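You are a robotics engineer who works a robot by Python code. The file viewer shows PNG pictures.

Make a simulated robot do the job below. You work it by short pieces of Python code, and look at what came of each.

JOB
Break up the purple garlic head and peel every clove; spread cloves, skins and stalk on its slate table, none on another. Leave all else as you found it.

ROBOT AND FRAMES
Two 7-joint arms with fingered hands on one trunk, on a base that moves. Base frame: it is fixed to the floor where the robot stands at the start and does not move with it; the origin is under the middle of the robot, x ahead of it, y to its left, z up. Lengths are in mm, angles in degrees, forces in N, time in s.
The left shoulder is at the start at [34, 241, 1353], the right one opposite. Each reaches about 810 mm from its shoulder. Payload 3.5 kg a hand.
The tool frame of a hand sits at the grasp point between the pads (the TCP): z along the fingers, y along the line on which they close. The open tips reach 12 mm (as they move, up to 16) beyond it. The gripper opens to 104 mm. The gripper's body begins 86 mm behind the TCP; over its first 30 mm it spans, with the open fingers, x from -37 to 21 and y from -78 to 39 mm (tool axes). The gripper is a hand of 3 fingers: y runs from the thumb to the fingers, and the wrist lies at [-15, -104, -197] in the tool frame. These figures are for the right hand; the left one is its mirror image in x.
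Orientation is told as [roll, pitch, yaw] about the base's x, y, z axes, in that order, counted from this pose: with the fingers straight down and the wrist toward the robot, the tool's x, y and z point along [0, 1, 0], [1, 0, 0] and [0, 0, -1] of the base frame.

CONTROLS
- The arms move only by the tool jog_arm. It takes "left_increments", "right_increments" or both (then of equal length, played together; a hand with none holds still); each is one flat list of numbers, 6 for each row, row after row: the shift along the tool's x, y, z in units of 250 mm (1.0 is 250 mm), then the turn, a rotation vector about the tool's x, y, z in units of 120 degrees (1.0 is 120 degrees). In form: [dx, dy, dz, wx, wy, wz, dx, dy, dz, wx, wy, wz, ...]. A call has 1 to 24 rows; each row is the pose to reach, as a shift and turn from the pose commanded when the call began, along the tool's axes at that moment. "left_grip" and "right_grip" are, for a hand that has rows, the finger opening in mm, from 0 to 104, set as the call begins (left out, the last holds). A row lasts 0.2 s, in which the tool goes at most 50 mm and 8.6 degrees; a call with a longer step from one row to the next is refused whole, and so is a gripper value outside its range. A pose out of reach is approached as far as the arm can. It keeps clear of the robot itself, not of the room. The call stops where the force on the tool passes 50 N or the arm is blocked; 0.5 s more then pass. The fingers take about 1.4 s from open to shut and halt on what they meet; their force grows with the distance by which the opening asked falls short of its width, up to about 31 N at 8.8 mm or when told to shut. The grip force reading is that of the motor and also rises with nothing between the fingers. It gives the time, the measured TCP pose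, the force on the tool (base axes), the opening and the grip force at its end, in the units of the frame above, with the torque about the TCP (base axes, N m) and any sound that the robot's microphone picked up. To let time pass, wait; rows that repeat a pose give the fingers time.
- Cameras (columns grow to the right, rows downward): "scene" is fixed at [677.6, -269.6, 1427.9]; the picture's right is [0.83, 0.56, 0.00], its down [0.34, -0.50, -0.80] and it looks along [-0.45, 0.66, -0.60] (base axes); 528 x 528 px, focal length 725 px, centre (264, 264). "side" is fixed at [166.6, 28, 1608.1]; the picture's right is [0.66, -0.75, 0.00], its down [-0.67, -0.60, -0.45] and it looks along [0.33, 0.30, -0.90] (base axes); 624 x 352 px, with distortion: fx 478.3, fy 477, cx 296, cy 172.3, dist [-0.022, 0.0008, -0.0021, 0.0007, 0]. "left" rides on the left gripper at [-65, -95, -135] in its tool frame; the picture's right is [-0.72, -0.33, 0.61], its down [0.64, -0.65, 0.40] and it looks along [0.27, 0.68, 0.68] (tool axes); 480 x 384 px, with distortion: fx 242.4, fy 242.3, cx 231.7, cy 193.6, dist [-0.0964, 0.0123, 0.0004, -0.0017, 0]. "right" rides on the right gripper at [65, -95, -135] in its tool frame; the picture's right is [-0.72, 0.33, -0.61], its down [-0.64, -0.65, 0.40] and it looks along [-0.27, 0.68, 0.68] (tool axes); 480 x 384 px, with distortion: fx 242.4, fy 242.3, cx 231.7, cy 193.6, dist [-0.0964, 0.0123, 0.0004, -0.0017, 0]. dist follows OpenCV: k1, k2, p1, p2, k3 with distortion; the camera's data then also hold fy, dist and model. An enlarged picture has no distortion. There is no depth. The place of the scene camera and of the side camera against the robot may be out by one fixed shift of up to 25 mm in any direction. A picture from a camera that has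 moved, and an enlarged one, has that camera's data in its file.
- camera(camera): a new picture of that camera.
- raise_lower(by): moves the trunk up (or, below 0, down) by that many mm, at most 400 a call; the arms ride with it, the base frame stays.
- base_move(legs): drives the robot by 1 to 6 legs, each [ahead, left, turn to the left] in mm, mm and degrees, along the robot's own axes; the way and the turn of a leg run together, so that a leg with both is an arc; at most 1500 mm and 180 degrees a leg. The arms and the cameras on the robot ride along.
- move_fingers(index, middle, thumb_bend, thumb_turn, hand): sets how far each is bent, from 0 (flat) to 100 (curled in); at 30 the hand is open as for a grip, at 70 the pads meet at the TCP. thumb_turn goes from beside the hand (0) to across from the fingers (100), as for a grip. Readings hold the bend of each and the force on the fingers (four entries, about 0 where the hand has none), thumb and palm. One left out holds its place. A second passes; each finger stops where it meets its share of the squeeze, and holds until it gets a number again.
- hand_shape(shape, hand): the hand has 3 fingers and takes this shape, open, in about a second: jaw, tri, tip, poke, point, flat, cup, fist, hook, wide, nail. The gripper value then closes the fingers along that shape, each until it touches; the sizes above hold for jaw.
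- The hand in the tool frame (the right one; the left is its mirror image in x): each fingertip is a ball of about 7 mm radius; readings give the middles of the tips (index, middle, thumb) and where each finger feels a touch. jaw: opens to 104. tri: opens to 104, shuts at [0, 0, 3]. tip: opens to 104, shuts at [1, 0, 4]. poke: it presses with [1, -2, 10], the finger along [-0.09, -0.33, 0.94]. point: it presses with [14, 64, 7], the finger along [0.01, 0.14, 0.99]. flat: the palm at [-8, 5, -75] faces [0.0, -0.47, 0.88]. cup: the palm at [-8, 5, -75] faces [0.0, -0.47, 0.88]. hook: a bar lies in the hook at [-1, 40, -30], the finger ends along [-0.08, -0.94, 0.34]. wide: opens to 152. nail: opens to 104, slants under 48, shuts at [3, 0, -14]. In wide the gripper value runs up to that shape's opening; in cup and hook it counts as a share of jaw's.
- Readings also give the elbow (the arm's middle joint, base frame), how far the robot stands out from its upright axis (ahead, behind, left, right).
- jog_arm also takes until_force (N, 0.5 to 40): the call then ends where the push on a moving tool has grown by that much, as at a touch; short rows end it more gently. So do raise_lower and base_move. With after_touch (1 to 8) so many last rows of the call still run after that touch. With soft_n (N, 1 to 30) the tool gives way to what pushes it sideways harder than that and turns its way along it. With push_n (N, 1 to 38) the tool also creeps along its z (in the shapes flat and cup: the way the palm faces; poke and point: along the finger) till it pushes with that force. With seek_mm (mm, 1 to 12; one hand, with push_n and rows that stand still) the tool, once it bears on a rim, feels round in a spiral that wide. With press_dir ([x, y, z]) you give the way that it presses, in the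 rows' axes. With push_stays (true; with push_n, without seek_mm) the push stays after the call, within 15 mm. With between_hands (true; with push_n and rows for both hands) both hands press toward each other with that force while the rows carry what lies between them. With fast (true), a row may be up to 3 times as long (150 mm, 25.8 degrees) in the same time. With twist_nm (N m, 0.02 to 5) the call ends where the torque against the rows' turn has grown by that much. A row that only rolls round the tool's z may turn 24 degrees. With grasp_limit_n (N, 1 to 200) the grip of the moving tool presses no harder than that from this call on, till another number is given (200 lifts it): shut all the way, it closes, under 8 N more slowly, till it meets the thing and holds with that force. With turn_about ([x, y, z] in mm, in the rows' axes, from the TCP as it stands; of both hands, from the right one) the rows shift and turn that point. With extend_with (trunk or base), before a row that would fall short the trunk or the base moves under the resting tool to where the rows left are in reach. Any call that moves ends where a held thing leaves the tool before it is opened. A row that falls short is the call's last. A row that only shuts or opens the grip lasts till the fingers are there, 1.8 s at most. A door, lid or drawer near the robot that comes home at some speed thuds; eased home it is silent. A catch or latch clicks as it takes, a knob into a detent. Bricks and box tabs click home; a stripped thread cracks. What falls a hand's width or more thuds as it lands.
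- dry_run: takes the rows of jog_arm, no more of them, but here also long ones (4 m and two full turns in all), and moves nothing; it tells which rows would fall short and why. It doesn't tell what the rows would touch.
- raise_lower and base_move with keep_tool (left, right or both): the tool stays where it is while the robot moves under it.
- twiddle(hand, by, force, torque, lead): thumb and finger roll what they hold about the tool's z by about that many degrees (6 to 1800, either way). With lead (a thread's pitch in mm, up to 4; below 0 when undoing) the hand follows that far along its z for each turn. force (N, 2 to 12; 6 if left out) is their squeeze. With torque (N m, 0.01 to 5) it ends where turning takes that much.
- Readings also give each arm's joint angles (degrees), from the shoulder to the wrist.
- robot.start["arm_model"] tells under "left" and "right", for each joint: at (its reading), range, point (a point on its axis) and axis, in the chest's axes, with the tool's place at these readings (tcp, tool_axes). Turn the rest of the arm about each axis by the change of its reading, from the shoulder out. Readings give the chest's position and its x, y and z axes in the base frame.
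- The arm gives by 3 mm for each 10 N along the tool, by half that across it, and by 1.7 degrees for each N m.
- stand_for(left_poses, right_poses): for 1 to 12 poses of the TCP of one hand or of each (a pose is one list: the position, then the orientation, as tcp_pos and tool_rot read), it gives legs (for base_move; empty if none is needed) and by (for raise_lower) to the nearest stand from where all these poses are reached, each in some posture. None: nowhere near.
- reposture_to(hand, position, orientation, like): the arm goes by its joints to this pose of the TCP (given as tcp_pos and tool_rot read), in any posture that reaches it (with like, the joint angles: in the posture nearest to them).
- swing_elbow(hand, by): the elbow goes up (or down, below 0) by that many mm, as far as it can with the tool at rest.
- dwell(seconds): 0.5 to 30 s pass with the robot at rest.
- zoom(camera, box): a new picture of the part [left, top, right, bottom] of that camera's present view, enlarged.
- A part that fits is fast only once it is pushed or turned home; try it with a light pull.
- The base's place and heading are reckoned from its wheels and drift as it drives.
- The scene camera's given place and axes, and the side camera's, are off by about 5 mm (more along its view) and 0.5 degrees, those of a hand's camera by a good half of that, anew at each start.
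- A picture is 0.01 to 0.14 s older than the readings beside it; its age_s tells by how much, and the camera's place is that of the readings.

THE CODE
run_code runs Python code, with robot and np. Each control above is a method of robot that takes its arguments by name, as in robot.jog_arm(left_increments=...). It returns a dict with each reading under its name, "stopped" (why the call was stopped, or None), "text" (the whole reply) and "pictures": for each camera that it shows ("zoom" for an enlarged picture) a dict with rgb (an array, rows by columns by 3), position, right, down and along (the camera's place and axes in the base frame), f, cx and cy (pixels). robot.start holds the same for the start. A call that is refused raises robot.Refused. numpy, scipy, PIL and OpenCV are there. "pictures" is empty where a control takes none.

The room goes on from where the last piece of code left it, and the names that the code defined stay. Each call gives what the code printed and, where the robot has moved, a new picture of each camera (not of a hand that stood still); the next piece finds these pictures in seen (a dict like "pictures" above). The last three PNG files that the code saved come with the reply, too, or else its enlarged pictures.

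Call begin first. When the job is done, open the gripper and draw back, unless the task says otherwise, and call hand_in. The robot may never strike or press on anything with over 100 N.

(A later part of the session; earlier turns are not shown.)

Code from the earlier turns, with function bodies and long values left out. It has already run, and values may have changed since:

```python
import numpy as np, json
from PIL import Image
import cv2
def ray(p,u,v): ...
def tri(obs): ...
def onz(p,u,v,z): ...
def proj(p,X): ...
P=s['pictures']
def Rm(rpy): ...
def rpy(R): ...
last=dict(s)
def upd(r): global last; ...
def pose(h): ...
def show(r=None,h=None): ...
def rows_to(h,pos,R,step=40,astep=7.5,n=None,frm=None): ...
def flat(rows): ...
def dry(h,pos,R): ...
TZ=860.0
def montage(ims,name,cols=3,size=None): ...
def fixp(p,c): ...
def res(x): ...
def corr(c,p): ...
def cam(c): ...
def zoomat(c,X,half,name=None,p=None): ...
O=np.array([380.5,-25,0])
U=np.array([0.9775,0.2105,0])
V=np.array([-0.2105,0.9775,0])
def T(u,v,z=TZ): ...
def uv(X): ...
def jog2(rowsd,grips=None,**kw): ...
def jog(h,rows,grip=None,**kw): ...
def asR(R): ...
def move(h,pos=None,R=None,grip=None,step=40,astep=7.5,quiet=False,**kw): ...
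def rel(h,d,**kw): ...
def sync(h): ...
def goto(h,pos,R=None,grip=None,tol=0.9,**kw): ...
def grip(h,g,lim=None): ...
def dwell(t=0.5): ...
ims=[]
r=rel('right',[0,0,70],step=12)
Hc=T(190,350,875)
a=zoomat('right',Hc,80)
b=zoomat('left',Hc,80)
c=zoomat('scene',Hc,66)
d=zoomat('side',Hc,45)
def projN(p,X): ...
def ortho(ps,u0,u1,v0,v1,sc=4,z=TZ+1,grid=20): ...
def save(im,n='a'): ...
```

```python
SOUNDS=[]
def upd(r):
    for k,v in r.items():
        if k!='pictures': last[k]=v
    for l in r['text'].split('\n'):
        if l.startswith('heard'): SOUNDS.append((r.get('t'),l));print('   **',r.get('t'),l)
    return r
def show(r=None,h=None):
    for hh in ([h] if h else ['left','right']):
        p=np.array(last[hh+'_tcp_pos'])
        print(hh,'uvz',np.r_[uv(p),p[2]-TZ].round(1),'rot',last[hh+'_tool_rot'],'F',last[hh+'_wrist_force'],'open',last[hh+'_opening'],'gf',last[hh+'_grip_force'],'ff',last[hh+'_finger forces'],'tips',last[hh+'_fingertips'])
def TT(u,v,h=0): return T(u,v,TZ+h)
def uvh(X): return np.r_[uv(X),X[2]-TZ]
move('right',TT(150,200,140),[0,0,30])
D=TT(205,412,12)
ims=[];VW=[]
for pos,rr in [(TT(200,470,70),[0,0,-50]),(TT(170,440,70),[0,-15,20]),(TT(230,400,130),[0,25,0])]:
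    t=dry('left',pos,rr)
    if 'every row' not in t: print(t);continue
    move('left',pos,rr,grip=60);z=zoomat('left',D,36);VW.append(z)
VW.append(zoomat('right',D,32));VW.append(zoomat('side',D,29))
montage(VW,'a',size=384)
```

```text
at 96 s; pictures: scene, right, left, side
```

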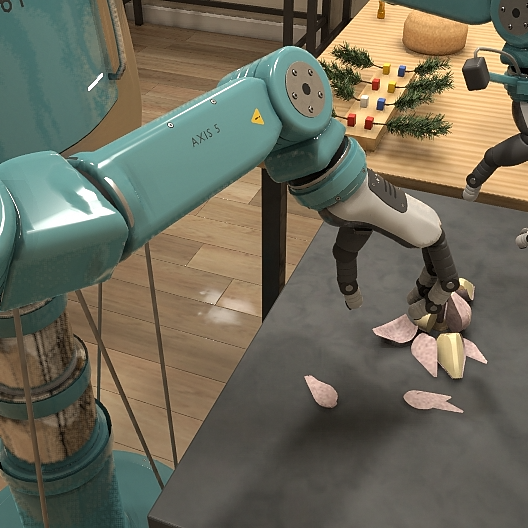

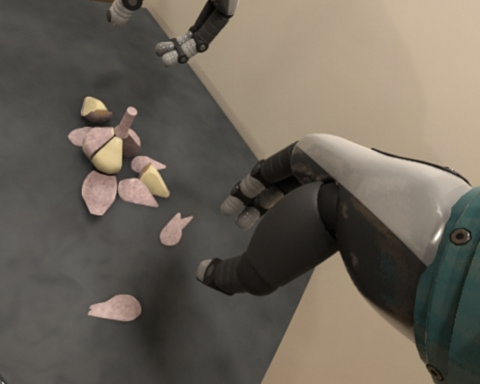

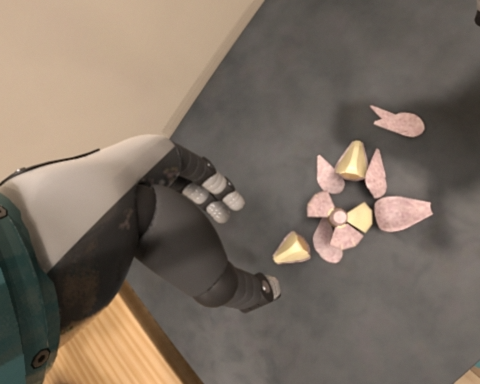

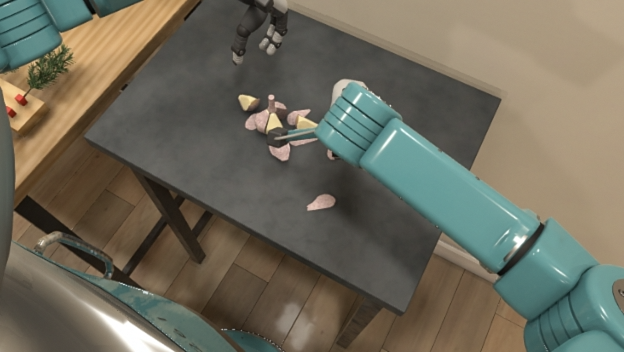

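View /workdir/runs/start0/a.png

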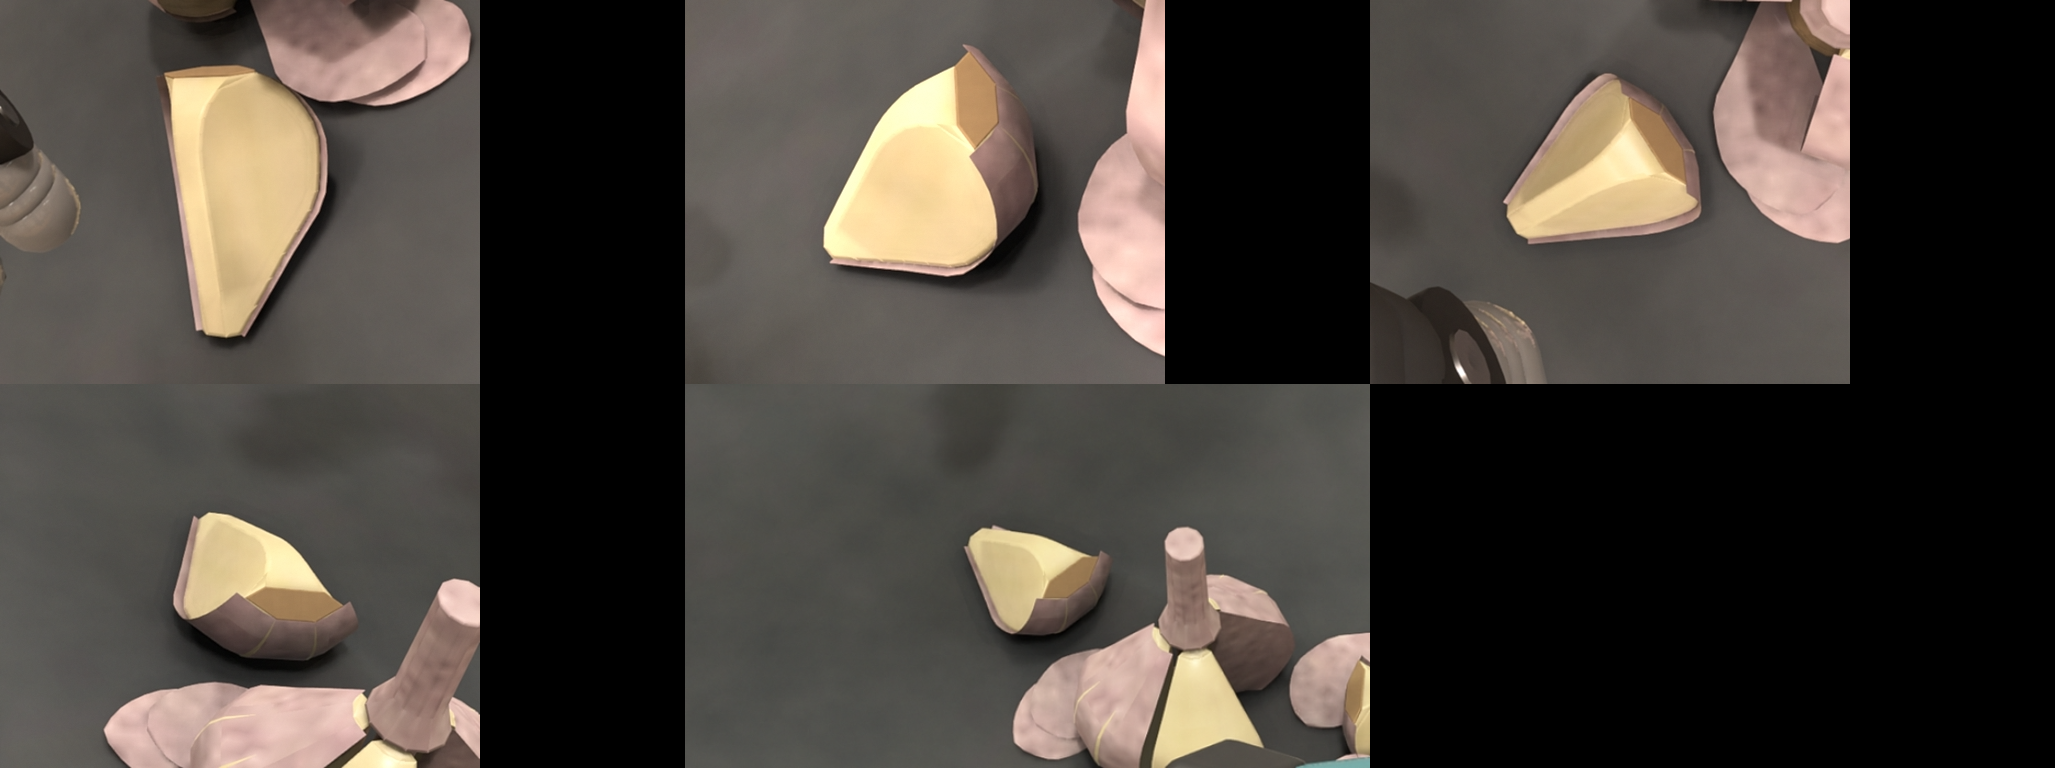

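```python
def tr(*o):
    X,e=tri(list(o));print(uvh(X),e);return X
tr((VW[0],222,335),(VW[2],143,222),(VW[1],143,242))
tr((VW[1],280,45),(VW[3],352,219),(VW[4],415,167))
tr((VW[1],285,157),(VW[3],236,210),(VW[4],351,215))
tr((VW[0],190,78),(VW[2],278,148),(VW[1],271,95),(VW[3],297,205))
tr((VW[0],326,145),(VW[2],329,214),(VW[1],283,274),(VW[3],178,228))
montage([ortho(VW[2],170,240,375,455,sc=7,z=TZ+12,grid=10),ortho(VW[0],170,240,375,455,sc=7,z=TZ+12,grid=10)],'a',cols=2)
```

```text
[215.48 435.37   1.42] [0.7, 0.7, 0.3]
[214.62 387.8   26.03] [2.9, 4.5, 7.3]
[189.27 393.94  29.03] [3.5, 3.4, 6.8]
[202.87 395.81  29.77] [1.2, 0.2, 0.8, 0.9]
[186.07 406.86  11.09] [0.5, 4.0, 3.4, 0.9]
at 96 s; pictures: a.png
```

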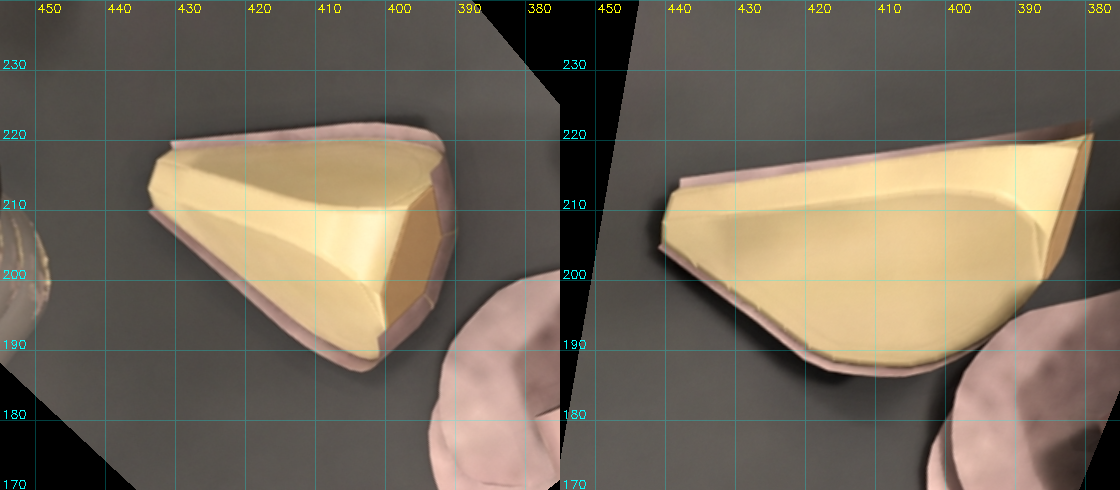

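```python
TY=12.15
move('left',TT(206,406,80),[0,0,-5.4])
r=upd(robot.hand_shape(shape='tip',hand='left'));show(h='left')
grip('left',44);dwell();show(h='left')
goto('left',TT(205.5,405,55),[0,0,-5.4]);show(h='left')
a=zoomat('left',D,60);b=zoomat('right',D+[0,0,20],40);montage([a,b],'a',cols=2)
```

```text
left uvz [203.3 404.6  82.2] rot [0.1, -0.2, -5.4] F [-0.6, -0.6, -0.2] open 103.8 gf 0.0 ff [0.0, 0.1, 0.0, 0.1, 0.0, 0.0] tips [[-0.6, 58.2, 2.4], [9.3, -4.0, -42.5], [0.7, -58.7, 1.5]]
left uvz [203.2 404.6  82.2] rot [0.1, -0.2, -5.4] F [-0.1, 1.2, -0.1] open 44.8 gf 0.0 ff [0.0, 0.0, 0.1, 0.0, 0.0, 0.0] tips [[-0.6, 29.1, 3.7], [9.3, -3.6, -47.4], [-0.1, -30.2, 4.1]]
left uvz [206.1 404.3  54.9] rot [0.1, -0.2, -5.4] F [0.0, -0.6, 0.3] open 44.6 gf 0.0 ff [0.1, 0.0, 0.1, 0.0, 0.0, 0.1] tips [[-0.6, 29.1, 3.7], [9.3, -3.6, -47.4], [-0.1, -30.2, 4.1]]
at 103 s; pictures: scene, left, side, a.png
```

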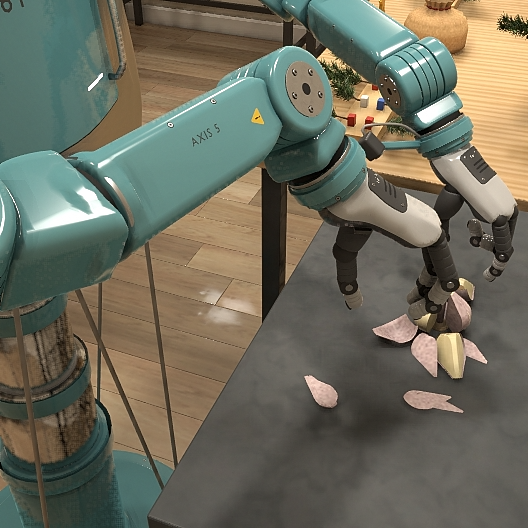

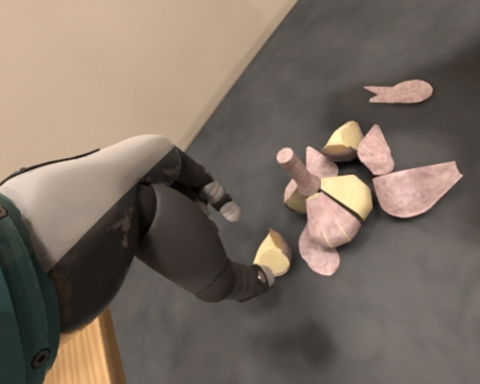

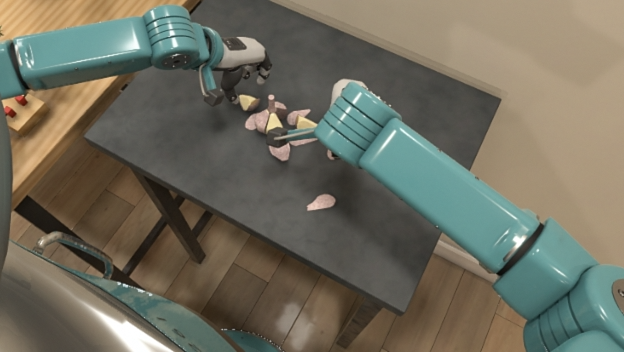

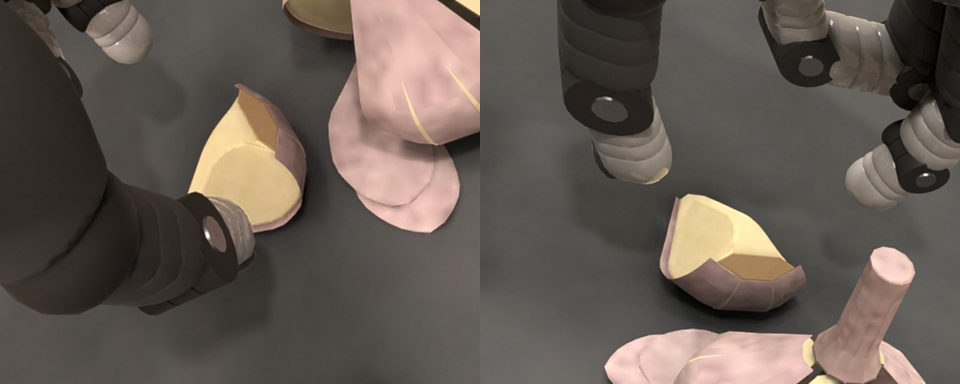

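```python
goto('left',TT(205.5,406,23),[0,0,-5.4],step=12);show(h='left')
grip('left',0,5);dwell();show(h='left')
a=zoomat('left',D,50);b=zoomat('right',D+[0,0,10],34)
rel('left',[0,0,15],step=5);dwell();show(h='left')
c=zoomat('left',D+[0,0,15],50);d=zoomat('right',D+[0,0,20],34);montage([a,b,c,d],'a',cols=2)
```

```text
left uvz [205.4 406.2  22.3] rot [0.1, -0.2, -5.4] F [0.5, 0.0, 0.4] open 44.6 gf 0.0 ff [0.0, 0.0, 0.0, 0.1, 0.0, 0.0] tips [[-0.6, 29.1, 3.7], [9.3, -3.6, -47.4], [-0.1, -30.2, 4.1]]
left uvz [205.5 406.2  22.7] rot [0.1, -0.2, -5.4] F [0.1, 0.6, 0.6] open 17.0 gf 3.4 ff [2.3, 0.0, 0.1, 0.1, 2.1, 0.0] tips [[-1.0, 15.6, 3.6], [9.4, -3.3, -53.1], [0.2, -14.8, 3.1]]
STOP left stopped in row 3 (left hand): the held thing left the tool; the commanded pose is now the measured one
left uvz [203.9 405.8  33.3] rot [0.1, -0.2, -5.4] F [-0.6, 0.2, 1.9] open 0.0 gf 4.9 ff [1.6, 0.0, 0.1, 0.1, 1.9, 0.1] tips [[-1.1, 7.9, 3.9], [9.0, -2.5, -47.3], [0.0, -4.4, 3.2]]
at 108 s; pictures: scene, left, side, a.png
```

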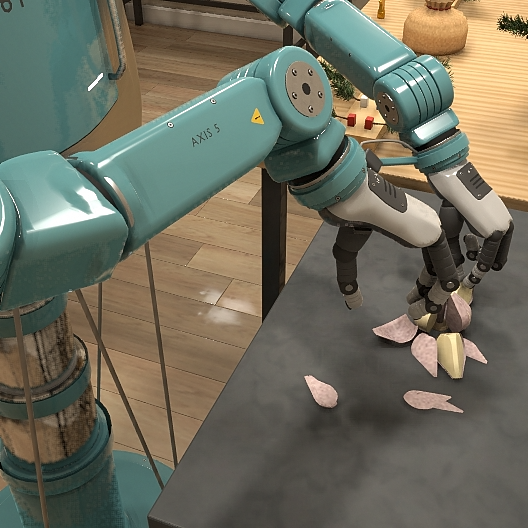

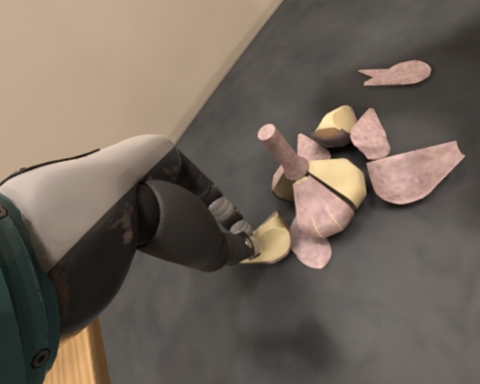

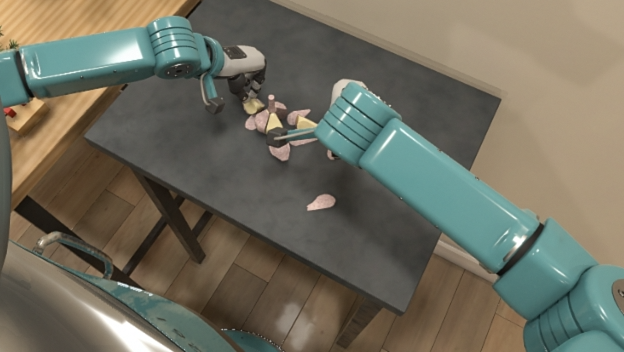

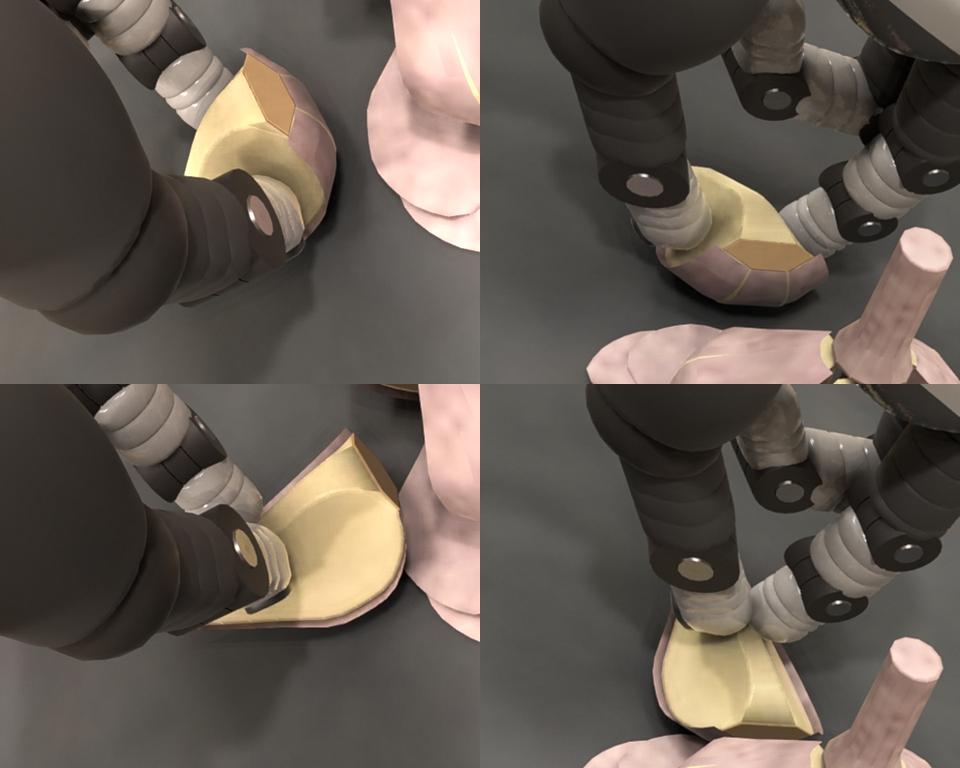

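```python
rel('left',[0,0,40],step=12)
goto('left',TT(230,410,130),[0,25,0],grip=40)
Hc=TT(195,360,20)
a=zoomat('left',Hc,75);b=zoomat('right',Hc,55)
save(np.hstack([ortho(a,140,260,290,450,sc=5,z=TZ+10,grid=10),cv2.resize(b['rgb'],(750,600))]))
VW=[a,b]
```

```text
at 112 s; pictures: scene, left, side, a.png
```

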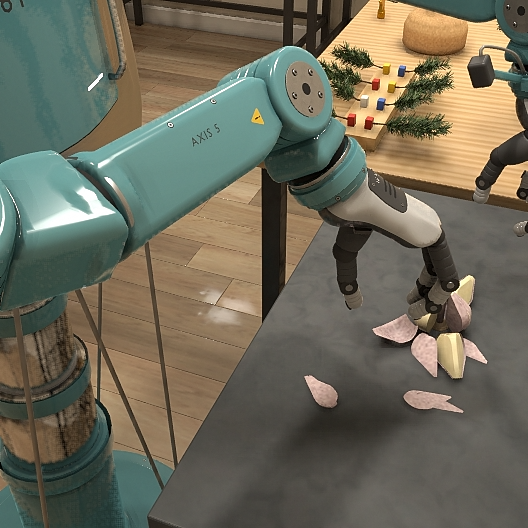

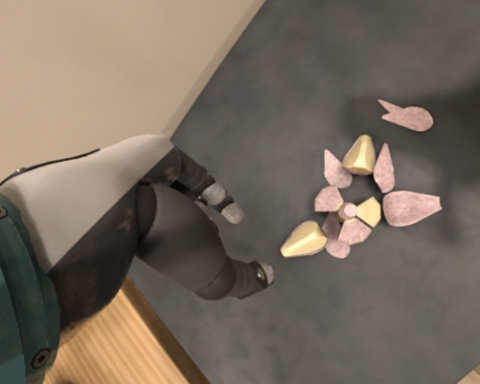

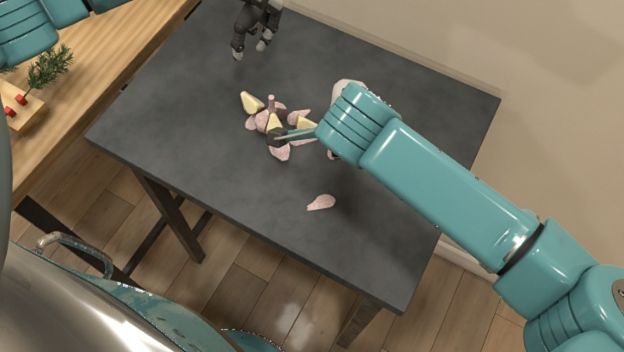

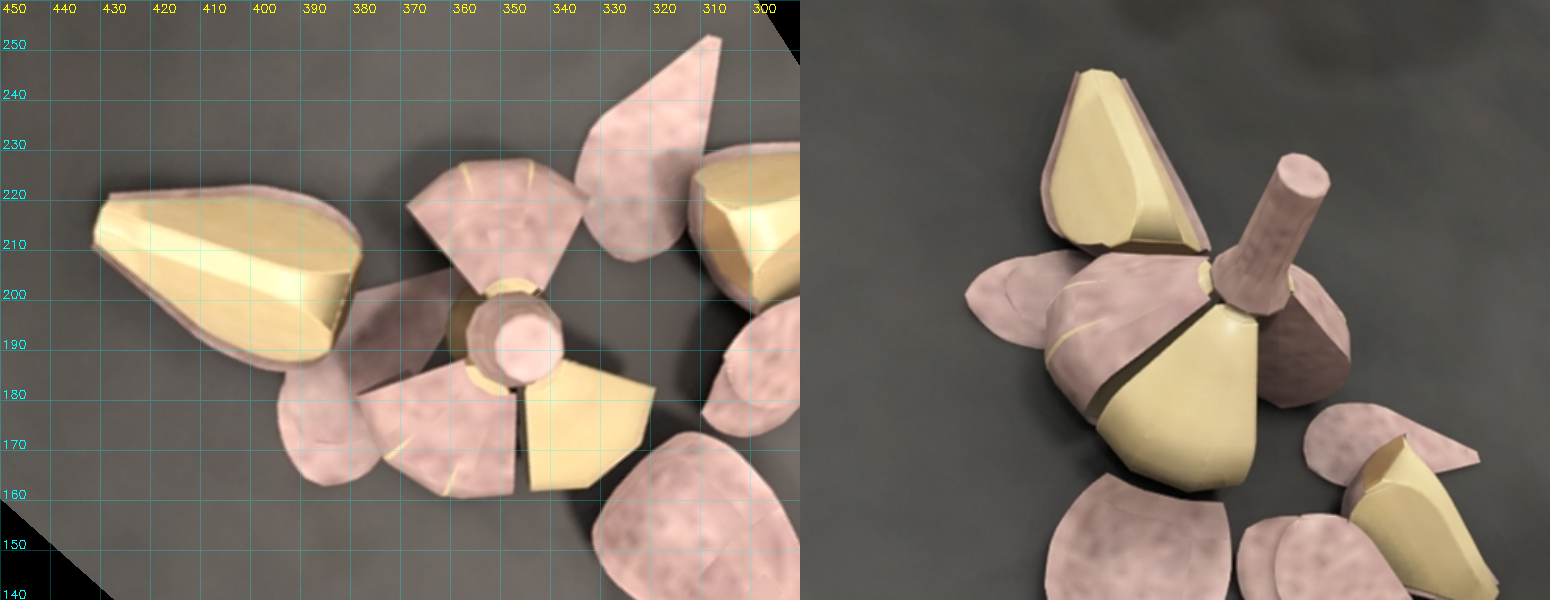

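```python
sc=corr('scene',P['scene']);sd=corr('side',P['side'])
for n,uvp in [('wood corner',(239,146)),('wood edge',(520,203)),('board near',(340,140))]: print(n,uvh(onz(sc,*uvp,872)))
print('elbows',uvh(last['left_elbow']),uvh(last['right_elbow']),'robot',uv(np.r_[last['robot x, y, heading'][:2],0]))
z=robot.zoom(camera='scene',box=[230,0,480,250])['pictures']['zoom'];save(z['rgb'],'b')
Image.fromarray(ortho(cam('side'),-200,480,-50,900,sc=1.2,grid=50)).save('a.png')
```

```text
wood corner [-192.89  648.7    12.  ]
wood edge [250.96 639.84  12.  ]
board near [-46.39 729.92  12.  ]
elbows [-27.31 552.38 355.3 ] [ -33.44 -110.63  352.7 ] robot [-319.3   225.25]
at 112 s; pictures: b.png, a.png
```

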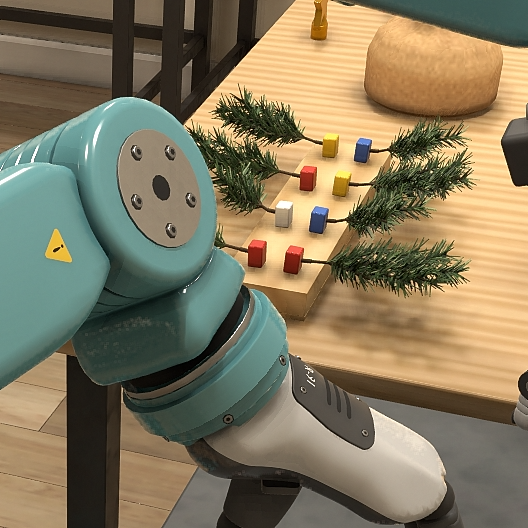

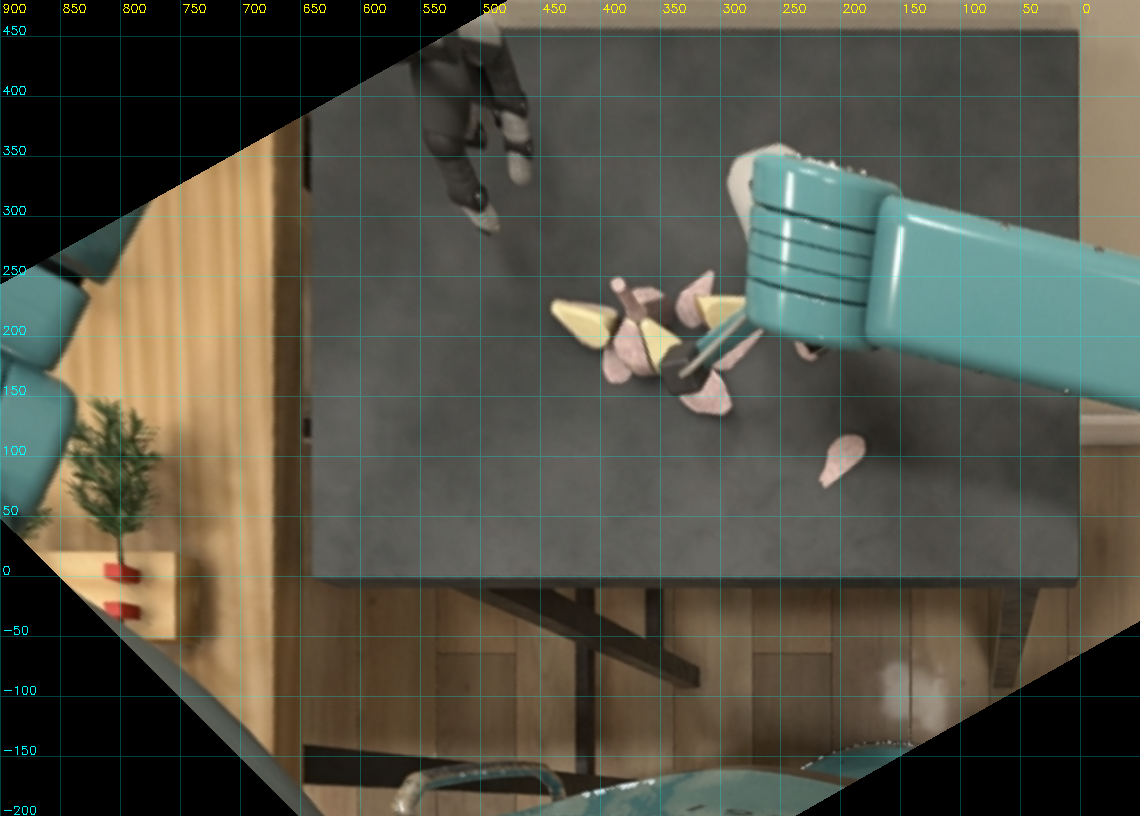

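```python
def Ry(a,pitch=0,roll=0): return Rm([roll,pitch,a+TY])   # yaw in table frame
move('left',TT(195,346,150),Ry(0))
upd(robot.hand_shape(shape='jaw',hand='left'))
grip('left',86)
goto('left',TT(195,346,100),Ry(0))
r=move('left',TT(195,346,24),Ry(0),step=8,until_force=3);show(h='left')
a=zoomat('left',TT(195,348,35),80);b=zoomat('right',TT(195,348,45),60);c=zoomat('scene',TT(195,348,45),70);montage([a,b,c],'a',size=384)
```

```text
left uvz [195.2 343.8  21.9] rot [0.0, 0.2, 12.4] F [-0.3, 0.0, 0.5] open 86.5 gf 0.0 ff [0.0, 0.0, 0.0, 0.0, 0.1, 0.0] tips [[-6.8, 49.7, 4.7], [10.9, 49.7, 3.6], [0.2, -50.6, 3.0]]
at 121 s; pictures: scene, left, side, a.png
```

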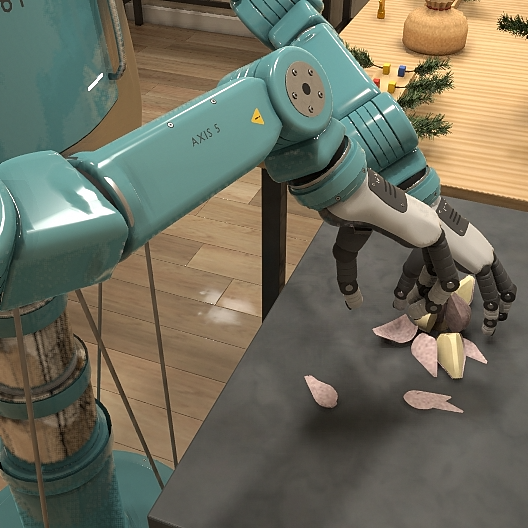

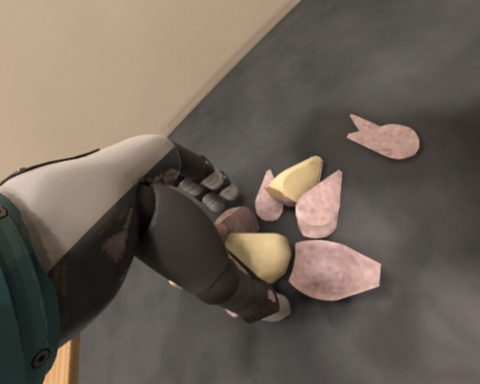

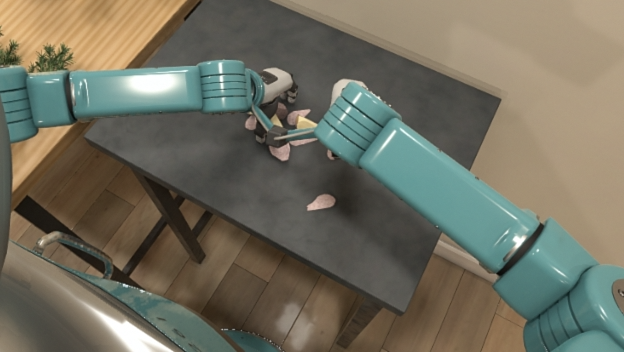

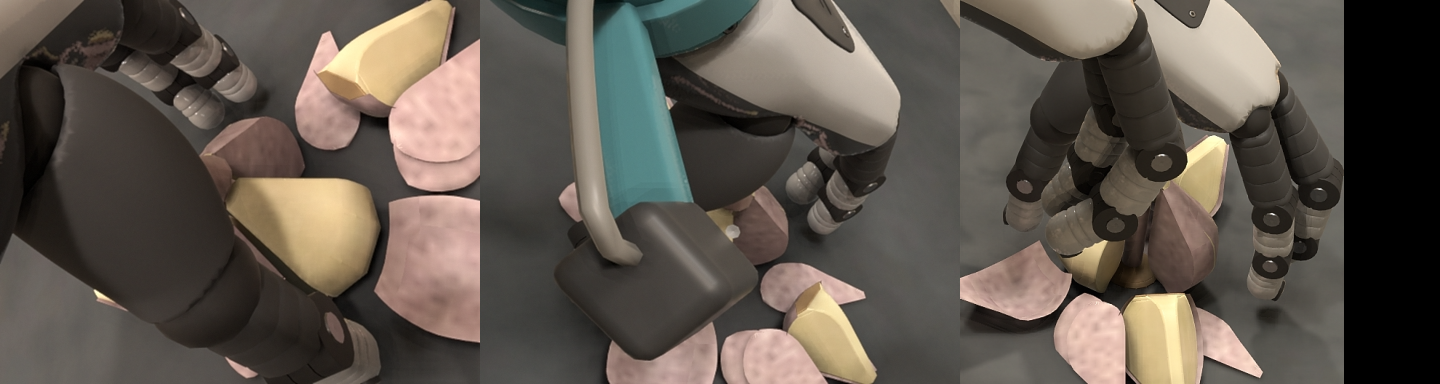

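```python
goto('left',TT(195,346,23),Ry(0))
grip('left',0,5);dwell();show(h='left')
r=rel('left',[0,0,30],step=6);dwell();show(h='left')
move('right',TT(150,130,120),Ry(10))
a=zoomat('left',TT(195,348,55),80);b=zoomat('right',TT(195,348,55),60);c=zoomat('scene',TT(195,348,55),70);montage([a,b,c],'a',size=384)
```

```text
** 126.5 heard: pop, pop, pop
left uvz [195.8 346.4  23.1] rot [0.0, 0.2, 12.4] F [1.5, 0.4, 0.8] open 22.5 gf 3.8 ff [2.2, 0.0, 0.1, 0.0, 2.0, 0.1] tips [[-4.7, 16.9, 3.5], [11.4, 14.6, 3.3], [0.0, -19.9, 2.3]]
left uvz [195.5 348.1  54. ] rot [0.0, 0.2, 12.4] F [0.7, 0.7, 0.5] open 16.8 gf 4.8 ff [4.3, 0.4, 0.0, 0.0, 4.2, 0.0] tips [[-6.4, 16.1, 4.3], [10.3, 11.6, 2.7], [0.3, -18.4, 3.6]]
at 130 s; pictures: scene, right, left, side, a.png
```

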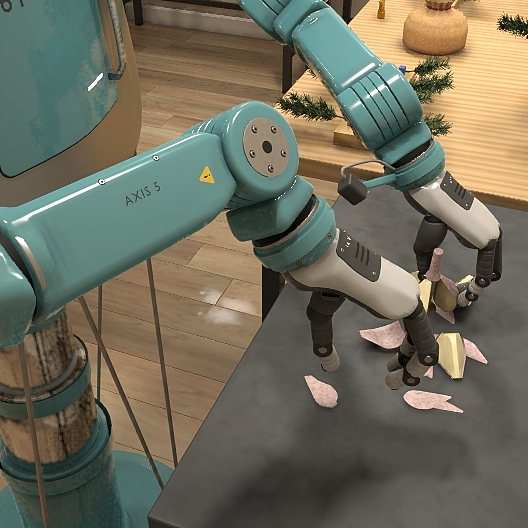

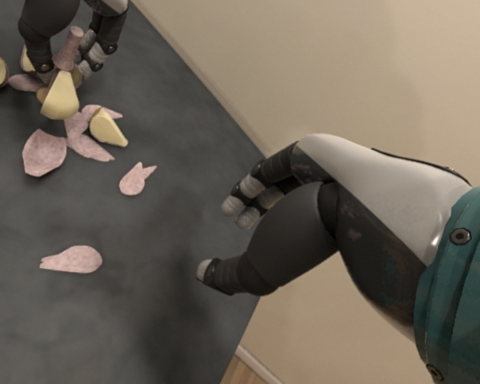

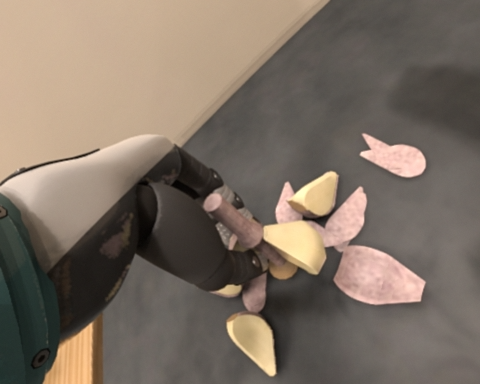

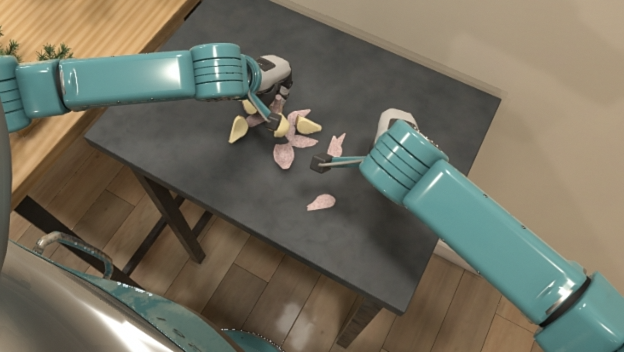

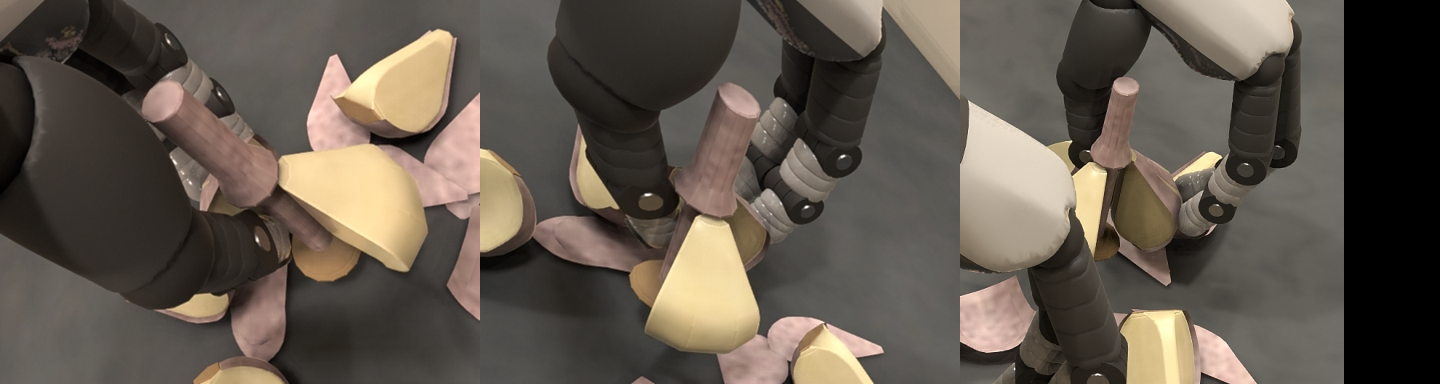

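```python
print(dry('left',TT(290,430,25),Ry(0))[:60])
r=move('left',TT(290,420,56),Ry(0),step=10);show(h='left')
r=move('left',TT(290,420,26),Ry(0),step=5,until_force=1.5);show(h='left')
X=TT(290,420,30)
a=zoomat('left',X,70);b=zoomat('right',X,34);c=zoomat('scene',X,60);d=zoomat('side',TT(190,350,10),50);montage([a,b,c,d],'a',size=420,cols=2)
```

```text
every row is in reach
left fingertips at the last pose, as n
left uvz [291.2 420.5  57.5] rot [0.0, 0.2, 12.4] F [0.5, -0.1, -0.8] open 17.4 gf 4.8 ff [4.4, 0.1, 0.1, 0.0, 4.3, 0.1] tips [[-6.4, 16.1, 4.3], [11.4, 13.0, 2.8], [0.3, -18.4, 3.6]]
left uvz [289.6 421.   26.2] rot [0.0, 0.2, 12.4] F [0.3, 0.4, 0.1] open 17.4 gf 4.9 ff [4.4, 0.1, 0.0, 0.0, 4.3, 0.0] tips [[-6.4, 16.1, 4.3], [11.4, 13.0, 2.8], [0.3, -18.4, 3.6]]
at 135 s; pictures: scene, left, side, a.png
```

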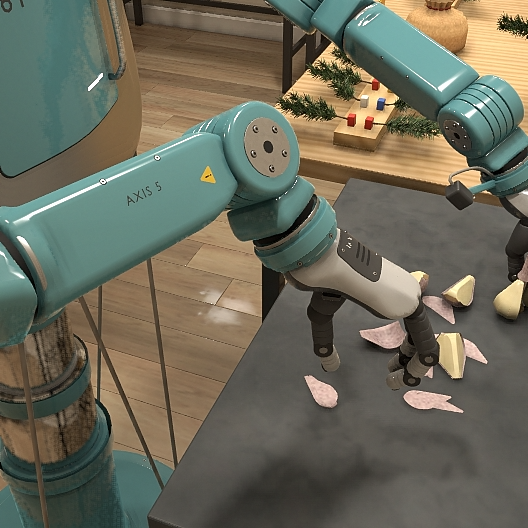

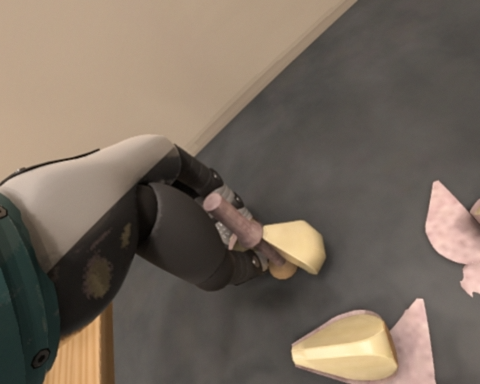

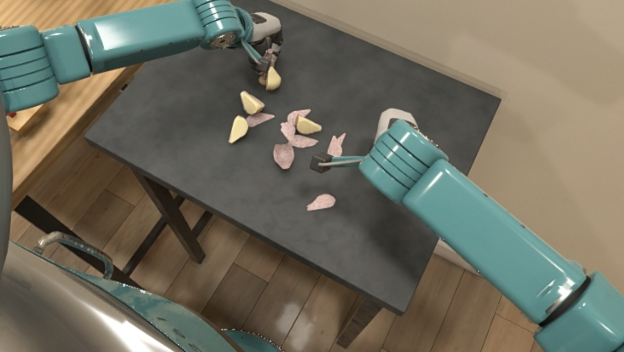

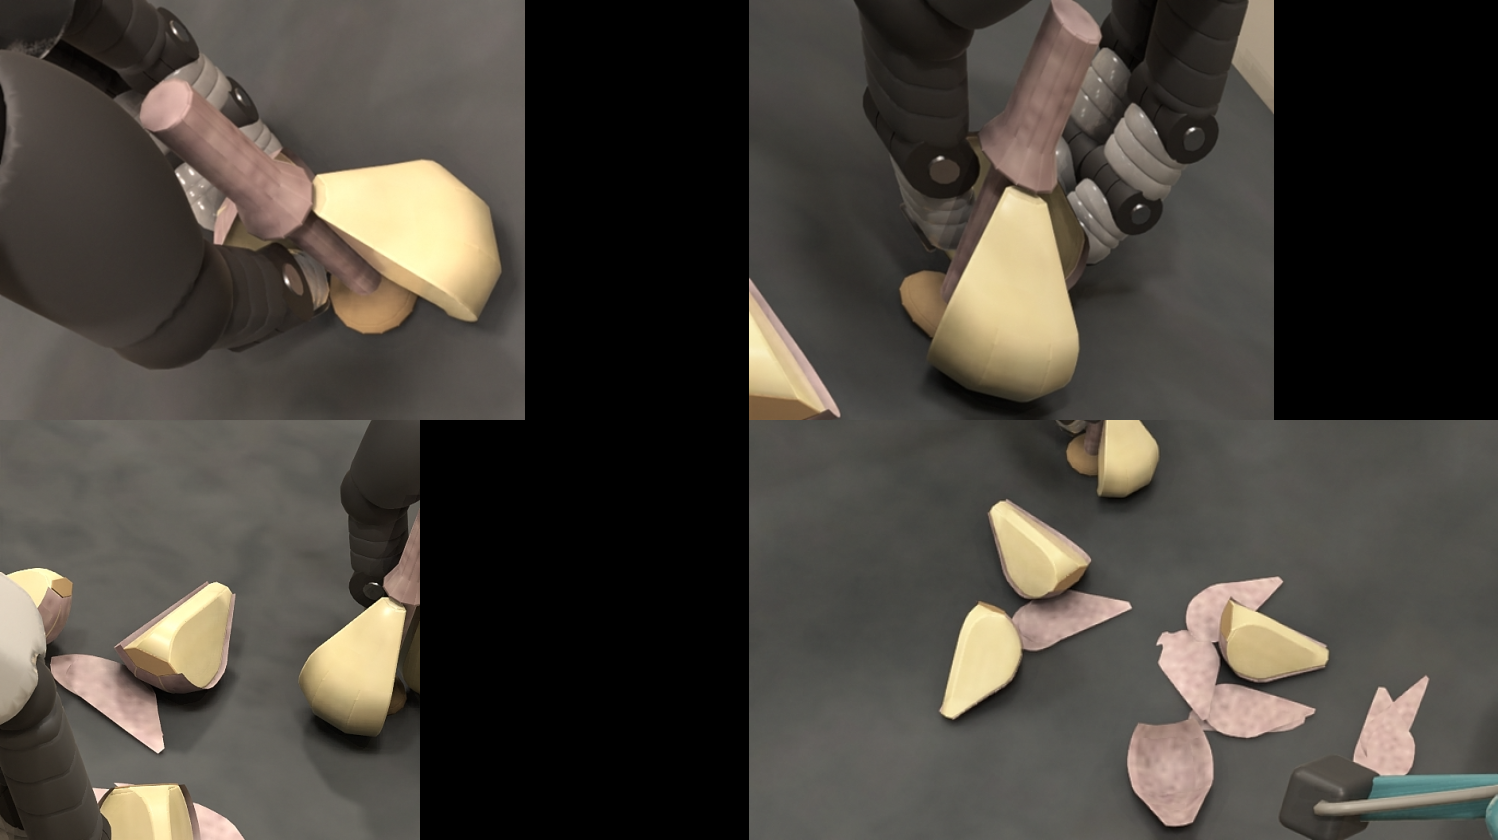

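```python
for F in (7,10,14,20):
    n=len(SOUNDS)
    r=grip('left',0,F);dwell();print(F,r['stopped']);show(h='left')
    if len(SOUNDS)>n or last['left_opening']<5: break
X=TT(290,420,30)
a=zoomat('left',X,70);b=zoomat('right',X,34);c=zoomat('side',X,30);montage([a,b,c],'a',size=384,cols=2)
```

```text
7 None
left uvz [289.7 420.8  26.5] rot [0.0, 0.2, 12.4] F [0.4, 0.9, 0.7] open 16.6 gf 7.0 ff [6.0, 0.9, 0.0, 0.1, 6.3, 0.0] tips [[-7.4, 16.3, 4.4], [10.2, 11.2, 4.0], [-0.9, -17.7, 2.9]]
10 None
left uvz [289.6 420.7  26.5] rot [0.0, 0.2, 12.4] F [0.4, 0.2, 0.5] open 15.3 gf 9.9 ff [8.3, 1.3, 0.0, 0.0, 8.9, 0.1] tips [[-6.7, 16.5, 3.6], [10.9, 10.7, 2.7], [0.1, -18.6, 3.1]]
14 None
left uvz [289.6 420.7  26.5] rot [0.0, 0.2, 12.4] F [0.0, 0.1, -0.3] open 15.3 gf 13.5 ff [11.2, 2.1, 0.1, 0.0, 12.1, 0.0] tips [[-5.8, 16.2, 5.2], [10.9, 10.7, 2.7], [-0.1, -16.7, 2.7]]
20 None
left uvz [289.6 420.7  26.5] rot [0.0, 0.2, 12.4] F [1.1, 0.1, -0.2] open 14.4 gf 20.4 ff [15.5, 3.3, 0.0, 0.0, 17.6, 0.0] tips [[-6.2, 16.0, 3.6], [10.7, 9.7, 3.0], [0.2, -16.4, 2.4]]
at 139 s; pictures: scene, left, side, a.png
```

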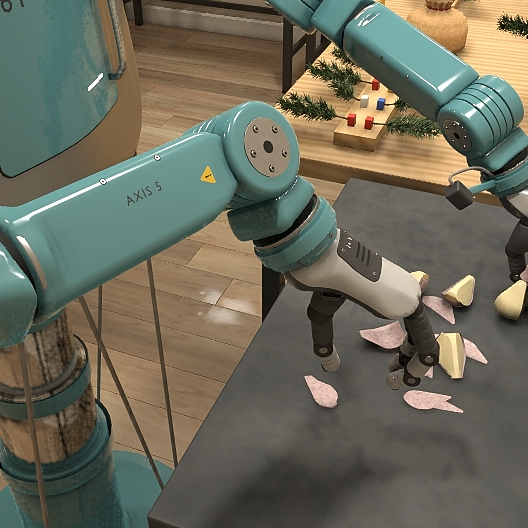

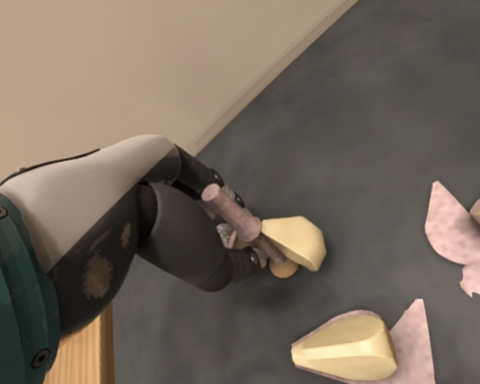

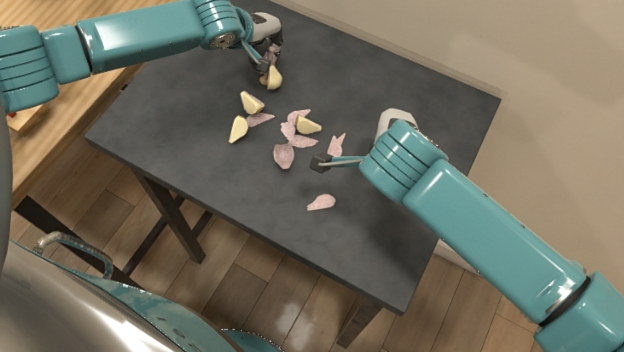

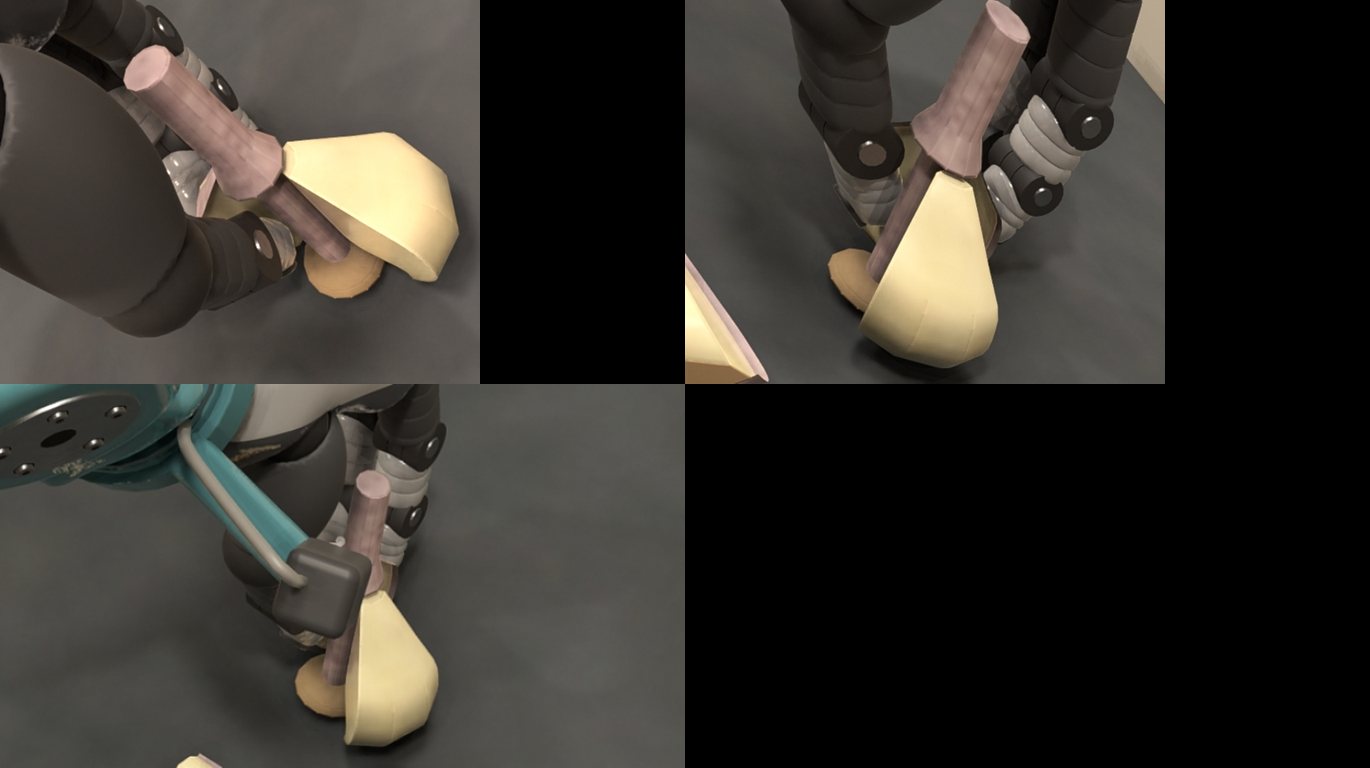

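```python
for i in range(6):
    n=len(SOUNDS)
    r=rel('left',[0,0,-2],step=1);show(h='left')
    if len(SOUNDS)>n or r['stopped'] or abs(last['left_wrist_force'][2])>18: break
X=TT(290,420,25)
a=zoomat('left',X,70);b=zoomat('right',X,34);c=zoomat('side',X,30);montage([a,b,c],'a',size=330,cols=3)
```

```text
left uvz [288.8 421.   23.4] rot [0.0, 0.2, 12.4] F [0.6, 1.3, 0.2] open 14.4 gf 19.7 ff [15.7, 3.3, 0.0, 0.0, 17.7, 0.0] tips [[-6.1, 15.6, 4.9], [10.7, 9.7, 3.0], [-0.1, -16.1, 1.5]]
left uvz [289.3 421.9  22.2] rot [0.0, 0.2, 12.4] F [-0.7, 2.0, 2.4] open 14.8 gf 20.5 ff [16.4, 3.7, 0.1, 0.1, 18.8, 0.0] tips [[-7.1, 15.5, 3.8], [10.8, 10.8, 2.2], [-0.1, -16.1, 1.5]]
left uvz [290.6 421.4  21.3] rot [-0.1, 0.2, 12.4] F [0.8, 1.2, 3.7] open 15.0 gf 20.2 ff [16.5, 3.6, 0.0, 0.0, 19.0, 0.0] tips [[-7.1, 15.5, 3.8], [10.8, 10.8, 2.2], [0.9, -16.3, 1.9]]
left uvz [290.1 420.5  20.7] rot [-0.1, 0.1, 12.2] F [-1.9, -1.3, 6.8] open 15.0 gf 20.1 ff [16.5, 3.8, 0.0, 0.0, 20.1, 0.1] tips [[-3.8, 16.0, 4.4], [10.6, 10.2, 2.9], [0.9, -16.3, 1.9]]
left uvz [290.3 420.9  20.3] rot [-0.2, 0.0, 12.2] F [-1.8, -0.2, 9.3] open 15.1 gf 20.0 ff [16.6, 3.8, 0.1, 0.0, 20.7, 0.0] tips [[-3.8, 16.0, 4.4], [10.6, 10.2, 2.9], [0.9, -16.3, 1.9]]
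left uvz [290.4 421.   21.2] rot [-0.2, 0.0, 12.2] F [-2.8, 1.8, 11.3] open 15.1 gf 19.3 ff [16.1, 4.1, 0.0, 0.0, 21.8, 0.1] tips [[-3.8, 16.0, 4.4], [10.6, 10.2, 2.9], [0.9, -16.3, 1.9]]
at 143 s; pictures: scene, left, side, a.png
```

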